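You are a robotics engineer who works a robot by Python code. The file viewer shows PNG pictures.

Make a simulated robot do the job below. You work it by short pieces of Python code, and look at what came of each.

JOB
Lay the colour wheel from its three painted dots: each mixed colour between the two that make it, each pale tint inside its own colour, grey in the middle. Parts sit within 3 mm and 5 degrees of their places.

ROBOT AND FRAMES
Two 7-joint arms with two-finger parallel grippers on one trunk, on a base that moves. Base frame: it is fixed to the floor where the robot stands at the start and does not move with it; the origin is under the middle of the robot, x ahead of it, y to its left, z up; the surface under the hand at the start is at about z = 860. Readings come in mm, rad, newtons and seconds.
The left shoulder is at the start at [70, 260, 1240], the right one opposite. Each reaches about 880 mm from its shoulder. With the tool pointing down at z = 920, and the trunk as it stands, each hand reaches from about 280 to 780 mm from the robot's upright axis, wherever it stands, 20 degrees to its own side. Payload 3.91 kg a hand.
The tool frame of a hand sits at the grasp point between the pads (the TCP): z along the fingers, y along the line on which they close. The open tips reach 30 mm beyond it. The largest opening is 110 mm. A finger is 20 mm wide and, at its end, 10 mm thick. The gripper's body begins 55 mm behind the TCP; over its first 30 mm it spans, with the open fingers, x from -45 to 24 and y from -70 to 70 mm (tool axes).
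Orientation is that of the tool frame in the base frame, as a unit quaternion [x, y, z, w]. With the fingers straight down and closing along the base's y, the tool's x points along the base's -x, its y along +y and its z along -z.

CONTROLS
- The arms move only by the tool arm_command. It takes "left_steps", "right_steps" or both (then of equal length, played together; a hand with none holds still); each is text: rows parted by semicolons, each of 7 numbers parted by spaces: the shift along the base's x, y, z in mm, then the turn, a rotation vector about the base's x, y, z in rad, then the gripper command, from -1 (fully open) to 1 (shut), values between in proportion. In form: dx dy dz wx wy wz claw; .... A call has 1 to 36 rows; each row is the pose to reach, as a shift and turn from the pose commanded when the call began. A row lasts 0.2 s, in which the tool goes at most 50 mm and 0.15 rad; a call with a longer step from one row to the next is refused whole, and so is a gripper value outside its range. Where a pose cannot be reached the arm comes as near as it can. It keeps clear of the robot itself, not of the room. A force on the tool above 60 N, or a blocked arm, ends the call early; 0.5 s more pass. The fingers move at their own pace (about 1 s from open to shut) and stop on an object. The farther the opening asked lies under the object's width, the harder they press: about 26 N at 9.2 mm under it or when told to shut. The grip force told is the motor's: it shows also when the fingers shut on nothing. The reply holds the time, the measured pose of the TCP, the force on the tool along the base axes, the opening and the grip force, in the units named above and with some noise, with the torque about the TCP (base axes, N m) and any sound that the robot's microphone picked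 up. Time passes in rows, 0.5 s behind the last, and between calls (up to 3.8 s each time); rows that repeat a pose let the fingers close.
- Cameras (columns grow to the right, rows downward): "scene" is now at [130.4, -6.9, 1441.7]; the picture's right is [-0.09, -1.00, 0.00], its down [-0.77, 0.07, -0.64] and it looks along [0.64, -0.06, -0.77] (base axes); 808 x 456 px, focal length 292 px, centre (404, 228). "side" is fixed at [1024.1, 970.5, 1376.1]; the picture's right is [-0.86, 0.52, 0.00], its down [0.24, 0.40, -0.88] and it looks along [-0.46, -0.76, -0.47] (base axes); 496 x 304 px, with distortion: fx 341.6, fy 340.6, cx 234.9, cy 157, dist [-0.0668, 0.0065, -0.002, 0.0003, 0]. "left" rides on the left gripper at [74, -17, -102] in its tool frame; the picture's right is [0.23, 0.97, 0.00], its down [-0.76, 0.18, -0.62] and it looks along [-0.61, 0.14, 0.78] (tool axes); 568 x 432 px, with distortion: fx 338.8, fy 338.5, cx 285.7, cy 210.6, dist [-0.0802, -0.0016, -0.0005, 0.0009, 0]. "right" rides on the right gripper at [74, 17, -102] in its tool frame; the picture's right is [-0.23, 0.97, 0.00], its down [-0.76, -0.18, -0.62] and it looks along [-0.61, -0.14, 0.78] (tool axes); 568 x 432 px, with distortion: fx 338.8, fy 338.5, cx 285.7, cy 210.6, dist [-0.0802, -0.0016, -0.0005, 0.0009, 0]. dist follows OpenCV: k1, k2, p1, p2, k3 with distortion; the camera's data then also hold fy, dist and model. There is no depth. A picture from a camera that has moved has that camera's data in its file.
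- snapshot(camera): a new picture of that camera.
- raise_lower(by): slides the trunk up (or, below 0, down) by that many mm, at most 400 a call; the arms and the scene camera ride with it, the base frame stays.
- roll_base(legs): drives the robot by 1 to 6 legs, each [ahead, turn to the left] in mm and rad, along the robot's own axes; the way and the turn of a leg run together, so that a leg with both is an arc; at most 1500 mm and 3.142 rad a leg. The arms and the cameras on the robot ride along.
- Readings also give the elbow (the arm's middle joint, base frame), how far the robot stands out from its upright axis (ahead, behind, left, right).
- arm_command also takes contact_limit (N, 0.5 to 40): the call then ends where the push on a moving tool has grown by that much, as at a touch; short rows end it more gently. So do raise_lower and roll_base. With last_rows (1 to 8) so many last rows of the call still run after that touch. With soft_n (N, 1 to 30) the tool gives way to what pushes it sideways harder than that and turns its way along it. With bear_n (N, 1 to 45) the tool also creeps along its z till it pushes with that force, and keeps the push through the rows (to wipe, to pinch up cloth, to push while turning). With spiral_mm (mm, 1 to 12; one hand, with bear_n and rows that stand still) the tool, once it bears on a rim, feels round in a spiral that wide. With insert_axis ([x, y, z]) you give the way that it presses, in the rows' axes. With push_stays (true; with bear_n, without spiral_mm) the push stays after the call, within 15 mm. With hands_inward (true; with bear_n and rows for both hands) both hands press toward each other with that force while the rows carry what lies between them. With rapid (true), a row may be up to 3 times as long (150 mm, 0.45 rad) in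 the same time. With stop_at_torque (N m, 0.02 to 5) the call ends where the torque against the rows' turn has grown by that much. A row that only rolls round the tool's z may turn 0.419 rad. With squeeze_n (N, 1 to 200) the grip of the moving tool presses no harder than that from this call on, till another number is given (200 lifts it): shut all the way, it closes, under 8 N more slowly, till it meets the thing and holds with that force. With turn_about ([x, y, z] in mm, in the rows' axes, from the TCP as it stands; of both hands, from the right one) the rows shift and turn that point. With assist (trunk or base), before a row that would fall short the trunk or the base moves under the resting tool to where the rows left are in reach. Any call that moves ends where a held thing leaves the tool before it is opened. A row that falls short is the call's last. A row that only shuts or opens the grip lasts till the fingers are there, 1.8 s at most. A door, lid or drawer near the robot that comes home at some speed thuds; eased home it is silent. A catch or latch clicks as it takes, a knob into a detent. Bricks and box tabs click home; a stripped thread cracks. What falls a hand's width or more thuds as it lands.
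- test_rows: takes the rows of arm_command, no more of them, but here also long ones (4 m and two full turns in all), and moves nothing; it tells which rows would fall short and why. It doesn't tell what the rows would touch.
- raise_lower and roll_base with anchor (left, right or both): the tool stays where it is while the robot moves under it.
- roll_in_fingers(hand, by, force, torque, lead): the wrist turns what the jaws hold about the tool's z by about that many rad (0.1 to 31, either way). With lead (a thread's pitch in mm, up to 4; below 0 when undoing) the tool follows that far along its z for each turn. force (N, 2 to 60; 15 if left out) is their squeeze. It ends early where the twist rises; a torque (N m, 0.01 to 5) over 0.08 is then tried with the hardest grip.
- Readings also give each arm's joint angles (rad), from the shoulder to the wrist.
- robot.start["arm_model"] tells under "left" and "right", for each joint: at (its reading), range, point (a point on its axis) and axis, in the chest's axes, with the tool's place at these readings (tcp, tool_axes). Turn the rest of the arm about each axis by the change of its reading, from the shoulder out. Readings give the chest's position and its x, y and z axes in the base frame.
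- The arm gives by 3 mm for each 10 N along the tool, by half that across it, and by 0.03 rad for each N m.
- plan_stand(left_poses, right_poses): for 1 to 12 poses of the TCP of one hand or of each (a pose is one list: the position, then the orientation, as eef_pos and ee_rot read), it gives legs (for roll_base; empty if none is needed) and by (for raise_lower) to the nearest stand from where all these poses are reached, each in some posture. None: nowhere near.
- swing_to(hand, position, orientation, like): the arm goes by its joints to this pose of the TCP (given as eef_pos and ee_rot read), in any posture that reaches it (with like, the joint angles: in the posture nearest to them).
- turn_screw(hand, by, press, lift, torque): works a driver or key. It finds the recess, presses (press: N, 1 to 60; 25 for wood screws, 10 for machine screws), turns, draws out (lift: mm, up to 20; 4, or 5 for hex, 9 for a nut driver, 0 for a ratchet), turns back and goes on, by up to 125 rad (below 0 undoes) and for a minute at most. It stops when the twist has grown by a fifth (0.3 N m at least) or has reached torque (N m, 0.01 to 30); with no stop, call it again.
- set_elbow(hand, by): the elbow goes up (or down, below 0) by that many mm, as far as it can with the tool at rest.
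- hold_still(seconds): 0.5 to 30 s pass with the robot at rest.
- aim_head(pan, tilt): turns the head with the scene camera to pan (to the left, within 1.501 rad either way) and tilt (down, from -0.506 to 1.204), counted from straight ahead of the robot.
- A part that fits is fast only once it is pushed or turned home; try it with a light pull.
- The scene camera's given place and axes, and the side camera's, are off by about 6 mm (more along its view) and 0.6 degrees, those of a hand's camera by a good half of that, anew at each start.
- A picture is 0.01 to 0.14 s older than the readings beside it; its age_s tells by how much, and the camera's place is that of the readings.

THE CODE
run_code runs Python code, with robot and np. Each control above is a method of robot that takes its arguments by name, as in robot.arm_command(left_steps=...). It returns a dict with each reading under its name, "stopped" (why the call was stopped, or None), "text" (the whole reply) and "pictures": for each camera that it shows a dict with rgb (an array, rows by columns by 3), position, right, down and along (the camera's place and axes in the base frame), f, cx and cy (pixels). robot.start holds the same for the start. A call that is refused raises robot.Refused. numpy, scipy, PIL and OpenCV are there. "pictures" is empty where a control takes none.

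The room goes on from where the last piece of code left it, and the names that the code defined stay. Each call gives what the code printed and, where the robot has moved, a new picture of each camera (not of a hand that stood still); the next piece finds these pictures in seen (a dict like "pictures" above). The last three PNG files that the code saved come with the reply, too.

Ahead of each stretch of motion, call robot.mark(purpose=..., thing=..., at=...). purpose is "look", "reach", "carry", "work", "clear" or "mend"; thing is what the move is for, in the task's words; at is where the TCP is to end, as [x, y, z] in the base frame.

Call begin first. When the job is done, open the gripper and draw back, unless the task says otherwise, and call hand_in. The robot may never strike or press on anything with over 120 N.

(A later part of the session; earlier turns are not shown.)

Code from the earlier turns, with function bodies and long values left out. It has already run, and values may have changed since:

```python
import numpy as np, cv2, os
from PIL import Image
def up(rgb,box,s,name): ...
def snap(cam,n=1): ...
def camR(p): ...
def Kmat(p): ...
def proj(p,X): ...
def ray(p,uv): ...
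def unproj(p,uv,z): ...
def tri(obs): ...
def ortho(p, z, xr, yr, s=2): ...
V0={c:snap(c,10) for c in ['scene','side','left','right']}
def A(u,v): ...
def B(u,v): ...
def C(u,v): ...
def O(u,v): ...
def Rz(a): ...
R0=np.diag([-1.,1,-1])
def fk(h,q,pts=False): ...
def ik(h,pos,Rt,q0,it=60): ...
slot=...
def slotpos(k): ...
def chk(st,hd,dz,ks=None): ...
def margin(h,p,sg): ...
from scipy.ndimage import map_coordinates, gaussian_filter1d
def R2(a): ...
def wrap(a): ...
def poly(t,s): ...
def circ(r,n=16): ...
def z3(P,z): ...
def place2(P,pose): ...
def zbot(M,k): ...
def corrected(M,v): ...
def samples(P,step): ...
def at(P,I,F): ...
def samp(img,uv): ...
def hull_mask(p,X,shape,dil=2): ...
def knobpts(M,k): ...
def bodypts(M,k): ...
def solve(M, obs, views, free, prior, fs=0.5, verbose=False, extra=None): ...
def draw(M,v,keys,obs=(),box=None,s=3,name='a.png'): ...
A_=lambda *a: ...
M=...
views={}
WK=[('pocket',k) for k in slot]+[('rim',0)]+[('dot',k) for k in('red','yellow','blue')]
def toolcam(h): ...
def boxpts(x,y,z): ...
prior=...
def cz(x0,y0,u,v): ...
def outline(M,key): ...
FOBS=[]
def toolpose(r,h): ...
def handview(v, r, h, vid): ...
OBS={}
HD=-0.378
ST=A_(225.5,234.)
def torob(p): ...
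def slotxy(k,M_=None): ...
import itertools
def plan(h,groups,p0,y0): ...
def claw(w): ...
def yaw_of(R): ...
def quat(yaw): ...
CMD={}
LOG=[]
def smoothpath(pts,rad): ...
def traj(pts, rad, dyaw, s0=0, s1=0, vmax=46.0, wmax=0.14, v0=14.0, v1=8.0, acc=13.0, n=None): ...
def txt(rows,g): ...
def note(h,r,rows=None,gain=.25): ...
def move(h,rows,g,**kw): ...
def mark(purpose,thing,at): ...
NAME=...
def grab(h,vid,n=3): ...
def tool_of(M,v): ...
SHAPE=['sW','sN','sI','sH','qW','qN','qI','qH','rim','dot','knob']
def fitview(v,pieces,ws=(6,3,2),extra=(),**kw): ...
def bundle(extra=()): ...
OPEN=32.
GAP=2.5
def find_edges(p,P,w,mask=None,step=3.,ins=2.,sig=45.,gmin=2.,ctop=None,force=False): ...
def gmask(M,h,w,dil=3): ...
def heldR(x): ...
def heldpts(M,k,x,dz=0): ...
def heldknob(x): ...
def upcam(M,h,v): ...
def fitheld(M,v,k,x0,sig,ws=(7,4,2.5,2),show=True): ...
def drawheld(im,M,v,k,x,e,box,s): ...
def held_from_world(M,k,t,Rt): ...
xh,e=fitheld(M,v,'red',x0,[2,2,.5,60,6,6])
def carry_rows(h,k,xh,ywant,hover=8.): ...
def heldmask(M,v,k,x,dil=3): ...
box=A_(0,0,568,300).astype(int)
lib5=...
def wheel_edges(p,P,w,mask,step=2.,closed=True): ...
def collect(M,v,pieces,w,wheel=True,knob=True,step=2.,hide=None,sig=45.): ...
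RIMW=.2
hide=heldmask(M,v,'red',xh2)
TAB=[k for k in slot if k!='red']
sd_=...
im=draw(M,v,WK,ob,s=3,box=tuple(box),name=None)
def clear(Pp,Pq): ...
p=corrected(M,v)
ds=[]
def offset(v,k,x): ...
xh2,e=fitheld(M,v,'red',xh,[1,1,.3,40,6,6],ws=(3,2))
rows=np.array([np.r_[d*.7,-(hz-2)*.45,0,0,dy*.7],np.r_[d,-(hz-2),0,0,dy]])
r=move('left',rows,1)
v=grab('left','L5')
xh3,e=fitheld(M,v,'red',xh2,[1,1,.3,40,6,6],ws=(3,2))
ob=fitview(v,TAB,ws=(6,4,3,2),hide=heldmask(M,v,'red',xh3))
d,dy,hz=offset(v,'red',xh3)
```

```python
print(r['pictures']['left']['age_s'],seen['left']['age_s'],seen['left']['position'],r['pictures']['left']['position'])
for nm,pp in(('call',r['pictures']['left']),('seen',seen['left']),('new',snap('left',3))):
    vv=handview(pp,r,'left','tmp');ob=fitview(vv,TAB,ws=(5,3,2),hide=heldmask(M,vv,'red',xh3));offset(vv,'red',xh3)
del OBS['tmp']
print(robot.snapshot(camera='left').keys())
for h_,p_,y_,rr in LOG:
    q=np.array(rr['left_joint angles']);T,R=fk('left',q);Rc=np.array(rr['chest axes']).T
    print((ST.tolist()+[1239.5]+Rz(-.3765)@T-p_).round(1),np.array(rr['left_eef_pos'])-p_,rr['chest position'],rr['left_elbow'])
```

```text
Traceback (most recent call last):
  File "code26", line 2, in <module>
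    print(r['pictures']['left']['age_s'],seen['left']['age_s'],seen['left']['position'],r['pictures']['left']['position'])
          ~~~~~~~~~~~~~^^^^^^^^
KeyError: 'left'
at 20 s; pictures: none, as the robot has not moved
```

```python
print(r['pictures'].keys(),seen.keys())
for nm,pp in(('seen',seen['left']),('new',snap('left',3))):
    print(nm,pp['age_s'],pp['position'])
    vv=handview(pp,r,'left','tmp');ob=fitview(vv,TAB,ws=(5,3,2),hide=heldmask(M,vv,'red',xh3));offset(vv,'red',xh3)
del OBS['tmp']
print(views['L5']['given'][0],views['L5']['spread'],views['L5']['age_s'],views['L4']['spread'])
print(robot.snapshot(camera='left').keys())
for h_,p_,y_,rr in LOG:
    q=np.array(rr['left_joint angles']);T,R=fk('left',q)
    print((np.r_[ST,1239.5]+Rz(-.3765)@T-p_).round(1),np.array(rr['left_eef_pos'])-p_,rr['chest position'],rr['left_elbow'])
```

```text
dict_keys([]) dict_keys(['scene', 'right', 'left', 'side'])
seen 0.022 [ 551.9   45.6 1030.4]
tmp n 701 med 0.09 out 0.03 corr [ 1.61  0.48 -0.75 -0.84  0.42  0.32]
need shift [1.22 0.07] turn 0.23 deg bottom over tray 0.80 tilt mrad [ 8.1 -4.8] tool [589.32 -20.73 930.08] off cmd [ 0.2   0.77 -0.55]
new 0.022 [ 551.9   45.6 1030.4]
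tmp n 697 med 0.089 out 0.03 corr [ 1.62  0.5  -0.74 -0.92  0.54  0.28]
need shift [1.18 0.08] turn 0.23 deg bottom over tray 0.81 tilt mrad [ 8.  -4.8] tool [589.35 -20.75 930.09] off cmd [ 0.23  0.76 -0.54]
[ 551.9   45.6 1030.4] [0. 0. 0.] 0.022 [0. 0. 0.]
dict_keys(['stopped', 'text', 'taken', 'pictures'])
[ 1.  -0.5  0.4] [ 0.36 -0.93  0.4 ] [224.9, 233.6, 1239.2] [642.7, 721.9, 1307.5]
[ 1.  -0.8 -0.6] [-0.8  -0.48 -0.32] [224.0, 233.5, 1240.2] [660.8, 713.7, 1269.0]
[ 0.5 -0.2 -0.5] [-0.6  -0.28  0.08] [224.2, 233.7, 1240.1] [660.8, 713.7, 1269.0]
[ 0.9  0.4 -1.1] [1.25 0.5  1.03] [223.7, 232.3, 1242.0] [659.4, 192.2, 1285.9]
[ 0.6  0.8 -1.9] [-1.02  0.21 -1.63] [224.0, 232.3, 1241.9] [657.3, 190.3, 1281.6]
at 20 s; pictures: none, as the robot has not moved
```

```python
d,dy,hz=offset(views['L5'],'red',xh3)
rows=np.array([np.r_[d,-z,0,0,dy] for z in(0.1,1.5,3.5,5.5,7.2,8.2)])
r=move('left',rows,1,contact_limit=4)
v=grab('left','L6');xh4,e=fitheld(M,v,'red',xh3,[1,1,.5,40,10,10],ws=(3,2))
ob=fitview(v,TAB,ws=(6,4,3,2),hide=heldmask(M,v,'red',xh4));d,dy,hz=offset(v,'red',xh4);print(r['text'])
```

```text
need shift [1.18 0.08] turn 0.23 deg bottom over tray 0.81 tilt mrad [ 8.  -4.8] tool [589.35 -20.75 930.09] off cmd [ 0.23  0.76 -0.54]
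left t 21.2 stopped None | tcp [590.8 -21.4 922.4] off cmd [ 0.5  0.  -0. ] yaw off -0.0048 tilt [-0.8  5.6] | F [-0.1, 1.1, 0.2] w 10.5 grip 26.2 q [1.707, -0.311, -1.967, 1.461, -1.145, 0.178, 2.431]
held red [    0.54    -0.02   -33.05 -1186.69    -1.75    10.87] d [-0.34 -0.05  0.1   8.77  0.08  4.02] sd [0.13 0.09 0.29 4.11 8.94 6.17] n 101 / 101 med 0.14 out 0.0
L6 n 652 med 0.081 out 0.01 corr [ 1.26 -0.07 -0.38 -0.63 -0.21  0.67]
need shift [-0.58  0.15] turn -0.27 deg bottom over tray -6.74 tilt mrad [ 9.  -8.4] tool [591.27 -21.15 922.43] off cmd [0.97 0.27 0.  ]
time: 21.2
left_eef_pos: [590.8, -21.4, 922.4]
left_ee_rot: [0.604, 0.797, -0.002, -0.002]
left_contact_force: [-0.1, 1.1, 0.2]
left_ft_torque: [0.05, 0.03, -0.04]
left_gripper_width: 10.5
left_grip_force: 26.2
left_joint angles: [1.707, -0.311, -1.967, 1.461, -1.145, 0.178, 2.431]
left_elbow: [656.9, 189.7, 1273.8]
right_eef_pos: [672.4, -244.5, 1170.8]
right_ee_rot: [0.186, 0.983, 0.0, -0.001]
right_contact_force: [-0.7, 0.1, 0.3]
right_ft_torque: [0.01, -0.01, 0.0]
right_gripper_width: 109.9
right_grip_force: 0.0
right_joint angles: [2.171, 0.419, -2.096, 1.34, -1.461, 0.583, 2.379]
right_elbow: [428.6, -263.7, 1432.0]
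left joints allow a turn about the tool's z of: [5.585, -0.698]
trunk travel left (down, up): [-750.0, 190.0]
robot x, y, heading: [225.4, 235.6, -0.38]
stands out: [646.0, 284.0, 331.0, 473.0]
chest position: [223.8, 232.6, 1241.9]
chest axes: [[0.9304, -0.3666, -0.0001], [0.3666, 0.9304, 0.0001], [0.0, -0.0002, 1.0]]
head pan, tilt: [-0.087, 0.878]
at 21 s; pictures: scene, left, side
```

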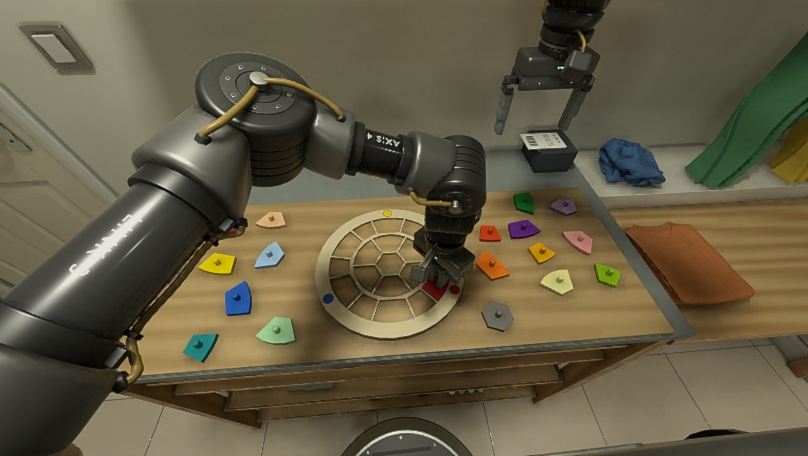

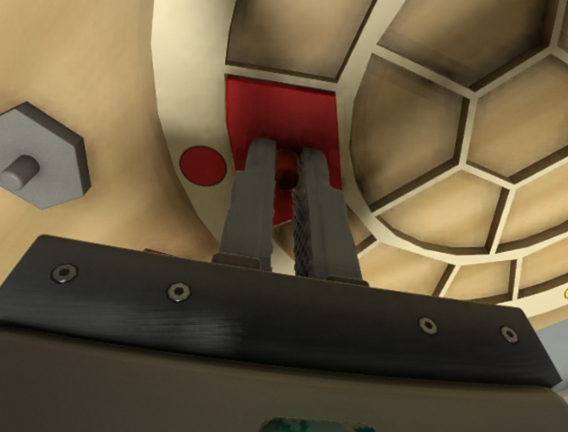

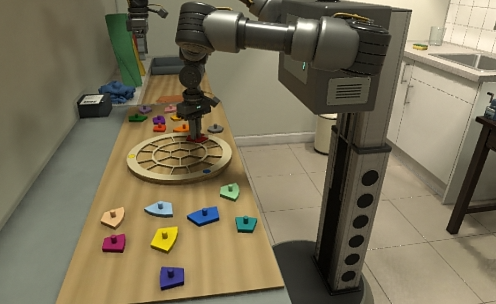

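```python
DEPTH=7.;cnt=itertools.count(10)
TAB=[k for k in slot if k!='red'];placed=[]
def release(h,k):
    c=CMD[h];mark('clear',NAME[k],c['p']+[0,0,32])
    rows=np.array([[0,0,z,0,0,0] for z in(0,5,18,32.)]);r=move(h,rows,claw(OPEN))
    check(h,k)
def check(h,k,name='a.png'):
    if k not in placed: placed.append(k)
    s=slotxy(k);M['p_'+k]=s.copy();M['z_'+k]=A_(M['zw'][0]-DEPTH);prior['p_'+k]=(s.copy(),[5,5,.1]);prior['z_'+k]=(M['z_'+k].copy(),3.)
    for vid in OBS: OBS[vid]=[o for o in OBS[vid] if o[1] not in(('top',k),('knob',k))] if False else OBS[vid]
    v=grab(h,h[0].upper()+str(next(cnt)));ob=fitview(v,TAB+placed,ws=(6,4,3));ob=fitview(v,TAB+placed,ws=(3,2),extra=['p_'+k,'z_'+k]);del OBS[v['id']]
    print('PLACED',k,'off',(M['p_'+k]-s)[:2].round(2),'deg %.2f'%np.degrees(M['p_'+k][2]-s[2]),'depth %.2f'%(M['zw'][0]-M['z_'+k][0]))
    draw(M,v,[('top',j) for j in placed]+[('pocket',k)],(),s=2.5,box=(0,0,568,300),name=name);LATE.append((v,ob))
    M['z_'+k]=A_(M['zw'][0]-DEPTH)
LATE=[]
# keep the table poses of the early views under their own names
import copy
M0=copy.deepcopy(M);OBS0=copy.deepcopy(OBS)
release('left','red')
```

```text
left t 23.0 stopped None | tcp [591.8 -22.1 952.8] off cmd [ 1.5 -0.7 -1.6] yaw off 0.0024 tilt [-0.8  5.6] | F [-0.1, 0.4, -0.3] w 32.8 grip 0.0 q [1.784, -0.298, -1.93, 1.497, -1.161, 0.237, 2.466]
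L10 n 923 med 0.105 out 0.03 corr [ 0.79 -0.21 -0.83  0.27  1.77  0.37]
L10 n 951 med 0.09 out 0.03 corr [ 0.9  -0.22 -0.8   0.09  1.49  0.12]
PLACED red off [ 0.56 -0.35] deg 0.36 depth 7.29
at 23 s; pictures: scene, left, side, a.png
```

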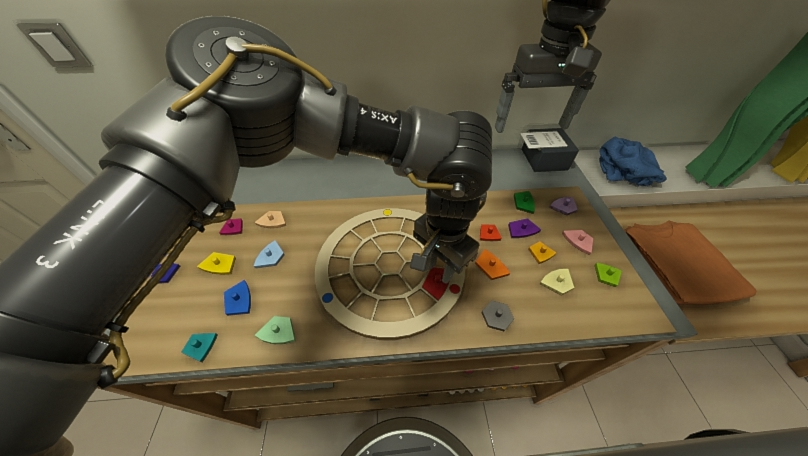

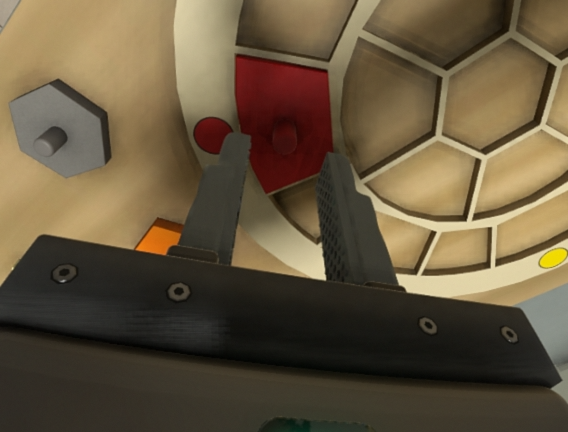

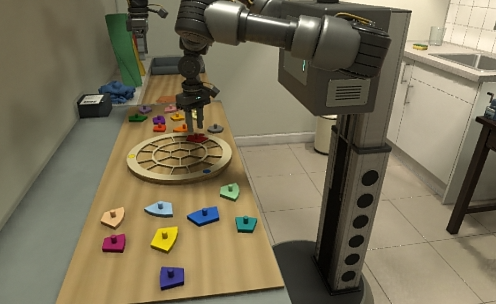

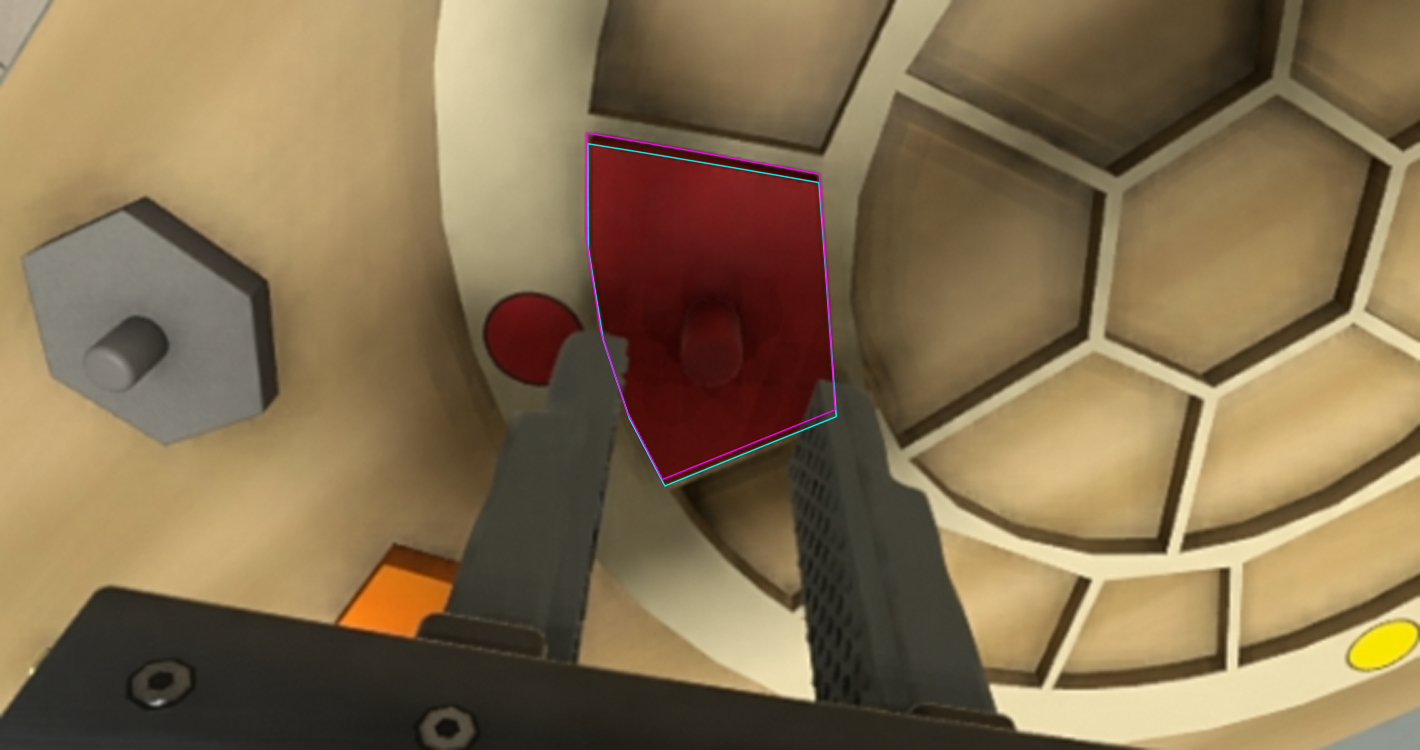

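```python
class SD(dict):
    def __missing__(s,k): return s[k[:-1]]
slot=SD(slot);ALIAS=[]
def alias(k,pose):
    M['p_'+k+'@']=pose.copy();prior['p_'+k+'@']=(pose.copy(),[20,20,.3]);ALIAS.append(k+'@')
    for vid in OBS: OBS[vid]=[(a,(b[0],k+'@') if b in(('top',k),('knob',k)) else b,e) for a,b,e in OBS[vid]]
alias('red',M0['p_red'])
def bundle():
    ob=sum(OBS.values(),[])+FOBS
    fr=['m_'+c for c in V0]+['v_'+u for u in OBS]+['p_'+k for k in list(slot)+ALIAS if any(o[1]==('top',k) for o in ob)]+['wheel','zw','zb']+SHAPE
    return solve(M,ob,views,fr,prior,fs=.4)
BIAS={'left':A_(.5,.2,-.2),'right':A_(0,0,0)};HELD={}
def checkrows(h,rows,g):
    s=robot.test_rows(**{h+'_steps':txt(rows,g)})['text']
    if 'every row is in reach' not in s: print(s);return False
    return True
def reach_rows(h,k,yr,ztravel=972.):
    c=CMD[h];tg=np.r_[M['p_'+k][:2],M['zb'][0]+10+GAP+30]-BIAS[h]
    rows=traj([c['p'],np.r_[c['p'][:2],ztravel],np.r_[tg[:2],ztravel],tg],[(20,50),(70,38)],HD+yr-c['y'],s0=4,s1=22,v1=5)
    return rows,tg
def look_open(h,k):
    v=grab(h,h[0].upper()+str(next(cnt)));fitview(v,TAB+placed,ws=(7,5,3),wheel=True);ob=fitview(v,TAB+placed,ws=(3,2),extra=['p_'+k])
    t,Rt=tool_of(M,v);x0=held_from_world(M,k,t,Rt);print('piece in tool',x0.round(2),'off cmd',(t-CMD[h]['p']).round(2))
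    draw(M,v,[(a,j) for j in TAB for a in('top','knob')],ob,s=2.5,box=(0,0,568,300),name='a.png');return x0
def reach(h,k,yr):
    rows,tg=reach_rows(h,k,yr);assert checkrows(h,rows,claw(OPEN))
    mark('reach',NAME[k],tg);r=move(h,rows,claw(OPEN));print(len(rows),'rows');assert not r['stopped']
    HELD[h]=look_open(h,k)
def shut(h,k):
    x0=HELD[h];assert abs(x0[0])<4 and abs(x0[1])<6 and -35.5<x0[2]<-30.3,x0
    r=move(h,np.zeros((1,6)),1);assert 8<r[h+'_gripper_width']<13
    v=grab(h,h[0].upper()+str(next(cnt)));x0=x0.copy();x0[1]=0
    HELD[h],e=fitheld(M,v,k,x0,[2,.5,.4,60,6,6]);TAB.remove(k);alias(k,M['p_'+k])
def look_held(h,k,name='b.png',sig=(1,1,.3,40,6,6)):
    v=grab(h,h[0].upper()+str(next(cnt)));x,e=fitheld(M,v,k,HELD[h],sig,ws=(4,2.5,2));CUR[h]=x
    ob=fitview(v,TAB+placed,ws=(7,5,3,2),hide=heldmask(M,v,k,x));CUR['v']=v
    box=A_(0,0,568,300).astype(int);im=draw(M,v,[('pocket',j) for j in slot if j not in placed]+[('top',j) for j in placed],ob,s=2.5,box=tuple(box),name=None);drawheld(im,M,v,k,x,e,box,2.5);Image.fromarray(im).save(name)
    CUR['off']=offset(v,k,x);return CUR['off']
CUR={}
def carry_rows(h,k,xh,ywant,hover=3.):
    c=CMD[h];s=slotxy(k);y=s[2]-xh[3]*1e-3;per=np.pi/3 if k=='grey' else 2*np.pi
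    y+=np.round((ywant-y)/per)*per
    tg=np.r_[s[:2]-R2(y)@xh[:2],M['zw'][0]+hover+10-xh[2]]-BIAS[h];zt=tg[2]+50
    rows=traj([c['p'],np.r_[c['p'][:2],zt],np.r_[tg[:2],zt],tg+[0,0,1.5]],[(42,70),(60,24)],y-c['y'],s0=34,s1=24,v1=5)
    rows=np.vstack([rows,rows[-1]-[0,0,1.5,0,0,0]])
    return rows,tg
def carry(h,k,yr):
    rows,tg=carry_rows(h,k,HELD[h],HD+yr);assert checkrows(h,rows,1)
    mark('carry',NAME[k],tg-[0,0,10]);r=move(h,rows,1);print(len(rows),'rows');assert not r['stopped']
    return look_held(h,k)
reach('left','blue',-0.8)
```

```text
left t 26.1 stopped None | tcp [748.6 363.9 908.7] off cmd [-1.4 -0.2  0.2] yaw off 0.0014 tilt [-1.1 -1.7] | F [-0.7, 0.7, 0.6] w 32.8 grip 0.1 q [1.761, 0.775, -2.138, 2.072, -1.124, -0.08, 2.009]
14 rows
L11 n 208 med 0.17 out 0.02 corr [ 1.63  0.24  0.64  0.56 -0.41  0.99]
L11 n 232 med 0.18 out 0.05 corr [ 1.9   0.15  0.55  0.36 -1.41  0.98]
piece in tool [  -0.23    0.1   -32.29 -445.36    0.41    0.56] off cmd [ 0.48  0.23 -0.41]
at 26 s; pictures: scene, left, side, a.png
```

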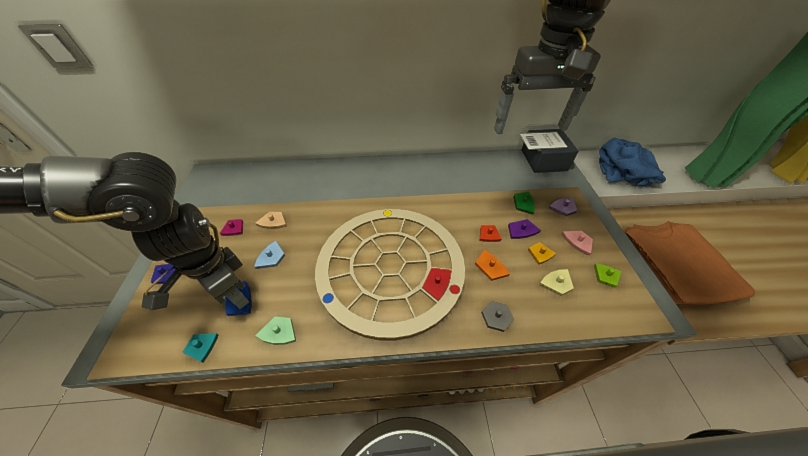

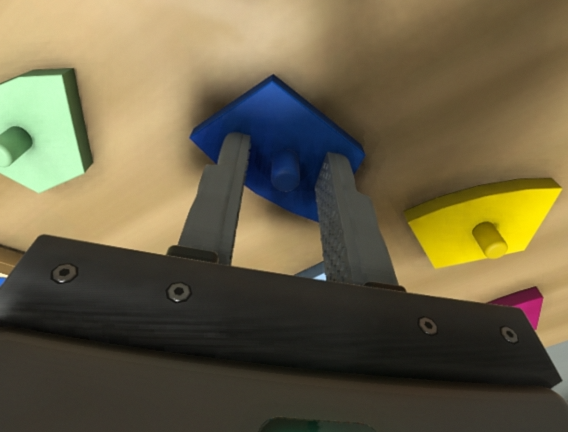

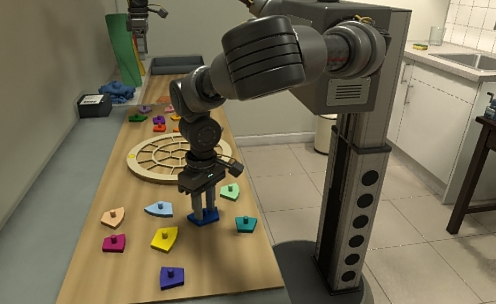

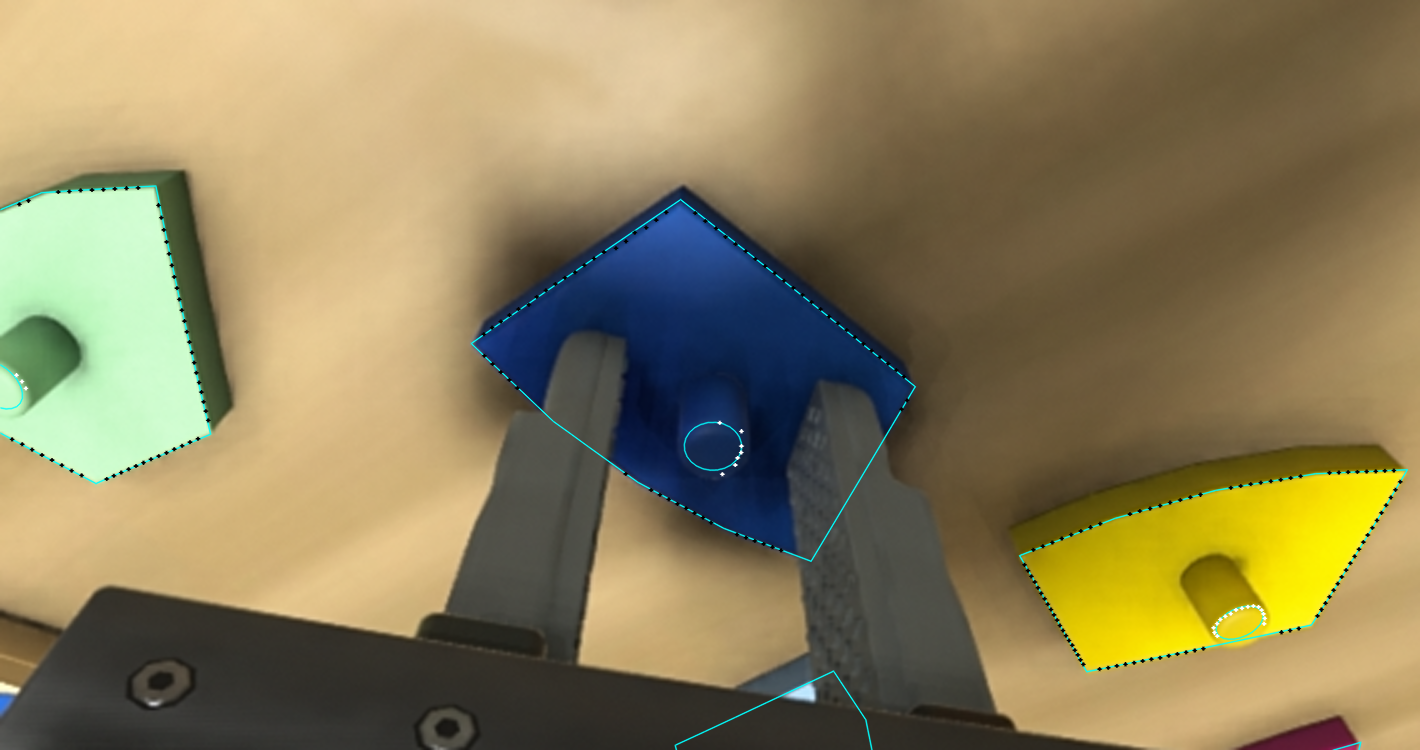

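```python
shut('left','blue');carry('left','blue',-3.76)
```

```text
left t 26.9 stopped None | tcp [748.6 363.7 908.8] off cmd [-1.4 -0.4  0.3] yaw off 0.0014 tilt [-1.1 -1.7] | F [-0.3, 0.0, 0.8] w 10.6 grip 26.2 q [1.761, 0.775, -2.138, 2.072, -1.124, -0.08, 2.009]
held blue [  -0.43   -0.07  -32.21 -443.1    -0.4     1.3 ] d [-0.2  -0.07  0.08  2.26 -0.82  0.74] sd [0.12 0.08 0.24 4.29 4.85 5.37] n 112 / 112 med 0.19 out 0.09
left t 32.6 stopped None | tcp [664.1 159.4 932.4] off cmd [-0.5  0.5  0.9] yaw off 0.0014 tilt [ 3.5 -1.9] | F [0.8, 0.3, -0.1] w 10.6 grip 26.3 q [1.82, 0.162, -2.094, 1.993, -1.037, 0.037, -0.415]
27 rows
held blue [  -0.47    0.13  -32.26 -445.51   -8.04   -0.04] d [-0.03  0.2  -0.05 -2.41 -7.64 -1.34] sd [0.11 0.07 0.21 3.79 4.57 5.3 ] n 113 / 113 med 0.16 out 0.02
L13 n 451 med 0.104 out 0.01 corr [-0.16 -3.03 -1.26  0.09 -0.03 -0.68]
need shift [-1.72  1.45] turn 0.06 deg bottom over tray 3.14 tilt mrad [-8.5 -6.7] tool [666.82 157.63 931.53] off cmd [ 2.23 -1.26 -0.01]
at 33 s; pictures: scene, left, side, b.png
```

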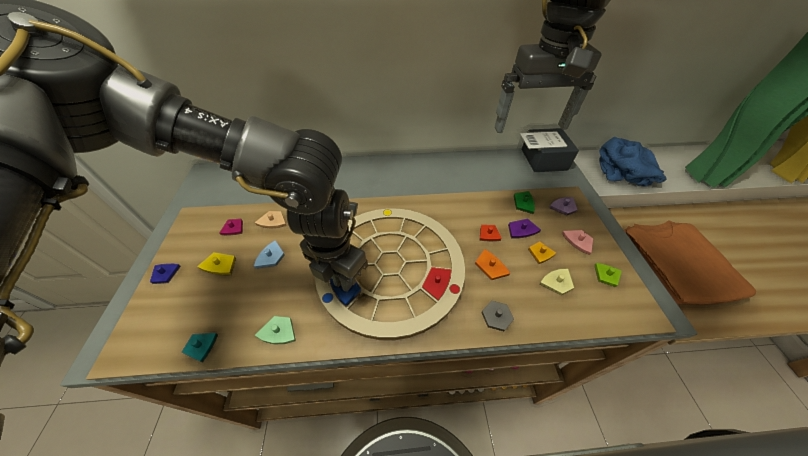

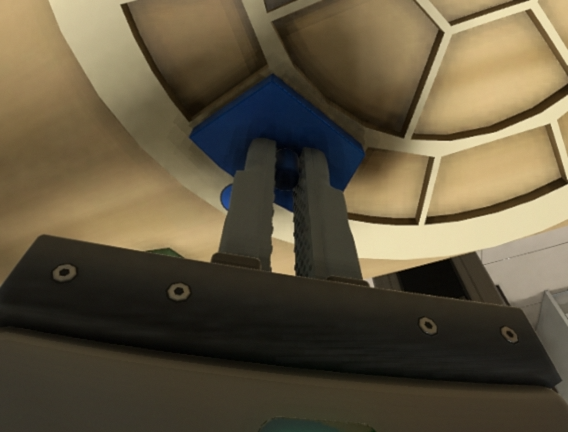

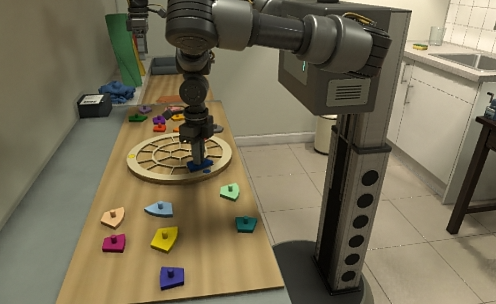

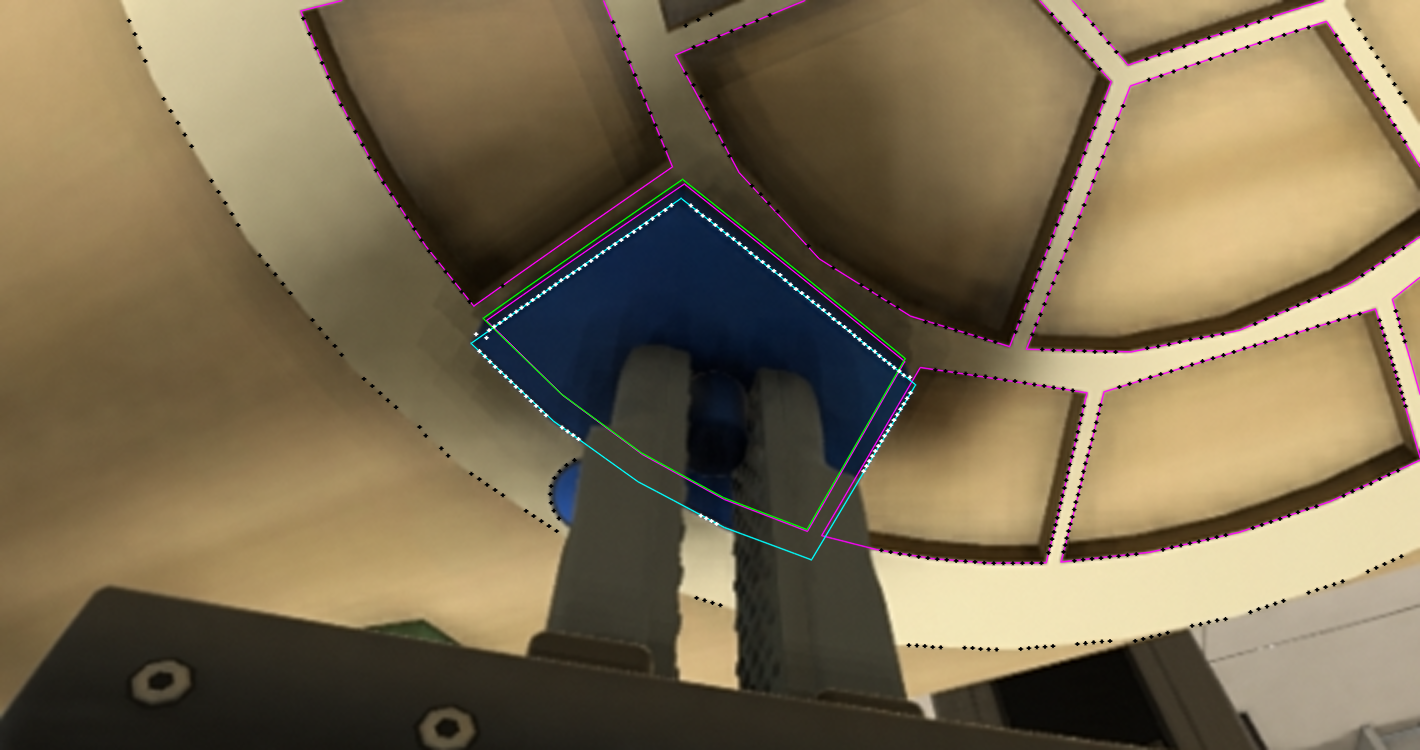

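```python
def insert(h,k,gain=1.):
    d,dy,hz=CUR['off'];tot=hz+DEPTH+.3;d=d*gain
    zs=[max(hz-2.2,0)*.7,max(hz-1.2,0.2)]+list(np.linspace(hz+.5,tot,5))
    rows=np.array([np.r_[d,-z,0,0,dy] for z in zs])
    r=move(h,rows,1,contact_limit=4)
    if r['stopped']: print(r['text'].split('\n')[:3])
    return look_held(h,k,sig=(1,1,.5,40,12,12))
insert('left','blue')
```

```text
left t 34.3 stopped None | tcp [663.4 160.3 922.3] off cmd [ 0.5 -0.   1.2] yaw off 0.0003 tilt [0. 0.] | F [1.6, 0.7, 2.1] w 10.6 grip 26.0 q [1.799, 0.159, -2.101, 1.99, -1.033, 0.014, -0.417]
held blue [  -1.81   -0.49  -31.08 -446.47   -5.85  -12.58] d [ -1.38  -0.43   1.13  -3.37  -5.45 -13.88] sd [0.13 0.07 0.27 3.99 6.16 8.92] n 113 / 113 med 0.13 out 0.0
L14 n 403 med 0.104 out 0.0 corr [-0.14 -2.18 -1.68  0.12  0.16 -0.96]
need shift [-1.35  1.35] turn 0.06 deg bottom over tray -5.30 tilt mrad [  0.4 -14.4] tool [665.29 158.5  921.9 ] off cmd [ 2.41 -1.84  0.81]
at 34 s; pictures: scene, left, side, b.png
```

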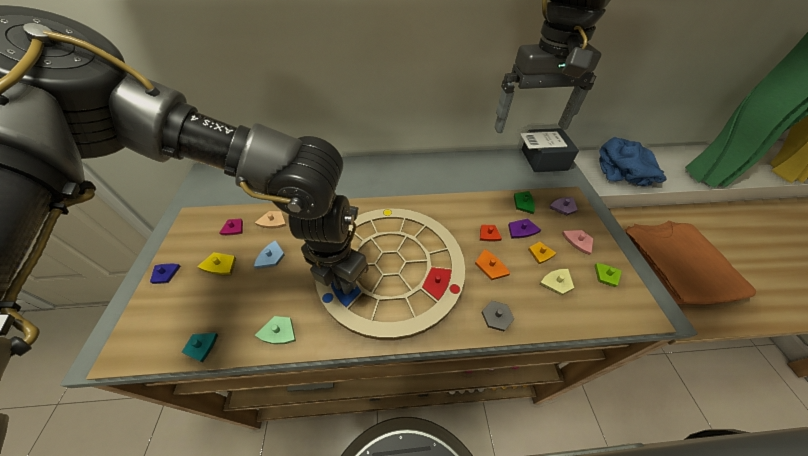

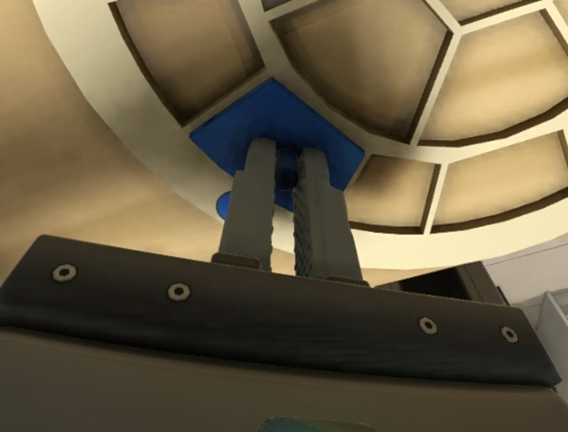

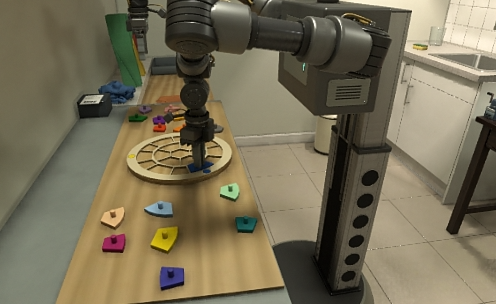

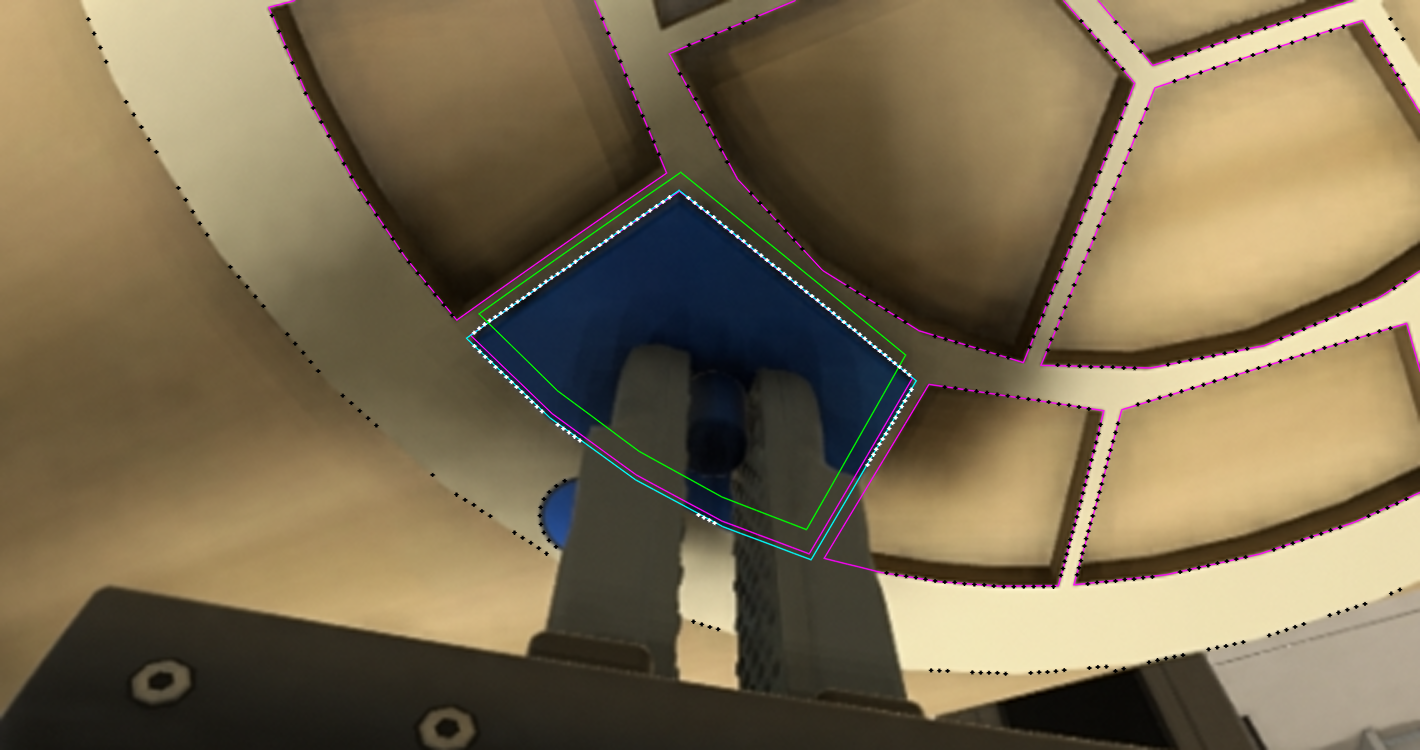

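```python
def look_held(h,k,name='b.png',sig=(1,1,.3,40,6,6),ws=(2.5,2)):
    v=grab(h,h[0].upper()+str(next(cnt)));x,e=fitheld(M,v,k,HELD[h],sig,ws=ws);CUR[h]=x
    ob=fitview(v,TAB+placed,ws=(7,5,3,2),hide=heldmask(M,v,k,x));CUR['v']=v
    box=A_(0,0,568,300).astype(int);im=draw(M,v,[('pocket',j) for j in slot if j not in placed]+[('top',j) for j in placed],ob,s=2.5,box=tuple(box),name=None);drawheld(im,M,v,k,x,e,box,2.5);Image.fromarray(im).save(name)
    CUR['off']=offset(v,k,x);return CUR['off']
def insert(h,k,gain=1.):
    d,dy,hz=CUR['off'];tot=hz+DEPTH+.3;d=d*gain;HELD[h]=CUR[h]
    zs=[max(hz-2.2,0)*.7,max(hz-1.2,0.2)]+list(np.linspace(hz+.5,tot,5))
    rows=np.array([np.r_[d,-z,0,0,dy] for z in zs])
    r=move(h,rows,1,contact_limit=4)
    if r['stopped']: print(r['text'].split('\n')[:3])
    o=look_held(h,k,sig=(.7,.7,.4,40,12,12),ws=(1.5,1.5));return o[2]<-5
x,e=fitheld(M,CUR['v'],'blue',HELD['left'],(.7,.7,.4,40,12,12),ws=(1.5,1.5));offset(CUR['v'],'blue',x)
release('left','blue');os.replace('a.png','c.png')
reach('left','yellow',-3.8)
```

```text
held blue [  -0.46   -0.02  -32.21 -449.28   -8.77   -1.41] d [-0.03  0.05  0.   -6.18 -8.37 -2.71] sd [0.15 0.1  0.26 4.84 6.66 8.71] n 107 / 112 med 0.16 out 0.04
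need shift [-0.3   0.55] turn 0.22 deg bottom over tray -6.43 tilt mrad [-8.1 -6.6] tool [665.29 158.5  921.9 ] off cmd [ 2.41 -1.84  0.81]
left t 36.0 stopped None | tcp [662.9 159.7 953.9] off cmd [ 0.  -0.6  0.8] yaw off 0.0020 tilt [0. 0.] | F [-0.6, 0.3, 0.3] w 31.6 grip 0.1 q [1.859, 0.175, -2.061, 2.023, -1.059, 0.073, -0.394]
L15 n 574 med 0.116 out 0.05 corr [ 0.   -2.51 -2.07  2.35 -0.28  0.78]
L15 n 585 med 0.103 out 0.03 corr [ 0.12 -2.59 -2.16  1.83 -0.85  0.67]
PLACED blue off [ 1.35 -1.07] deg -0.45 depth 4.35
left t 38.8 stopped None | tcp [861.1 393.  909.8] off cmd [-0.1  0.4  1.3] yaw off -0.0036 tilt [2.  3.5] | F [-0.1, 0.4, -0.4] w 31.6 grip 0.1 q [1.759, 0.766, -2.157, 1.63, -1.11, 0.112, -1.386]
12 rows
L16 n 133 med 0.152 out 0.0 corr [-0.14 -2.17 -0.86  0.53 -0.33  0.96]
L16 n 157 med 0.167 out 0.07 corr [-0.21 -2.1  -0.87  0.86 -0.15  1.03]
piece in tool [  1.29  -0.24 -32.85 376.94  -2.42   1.76] off cmd [ 1.08 -0.98  0.14]
at 39 s; pictures: scene, left, side, c.png, a.png
```

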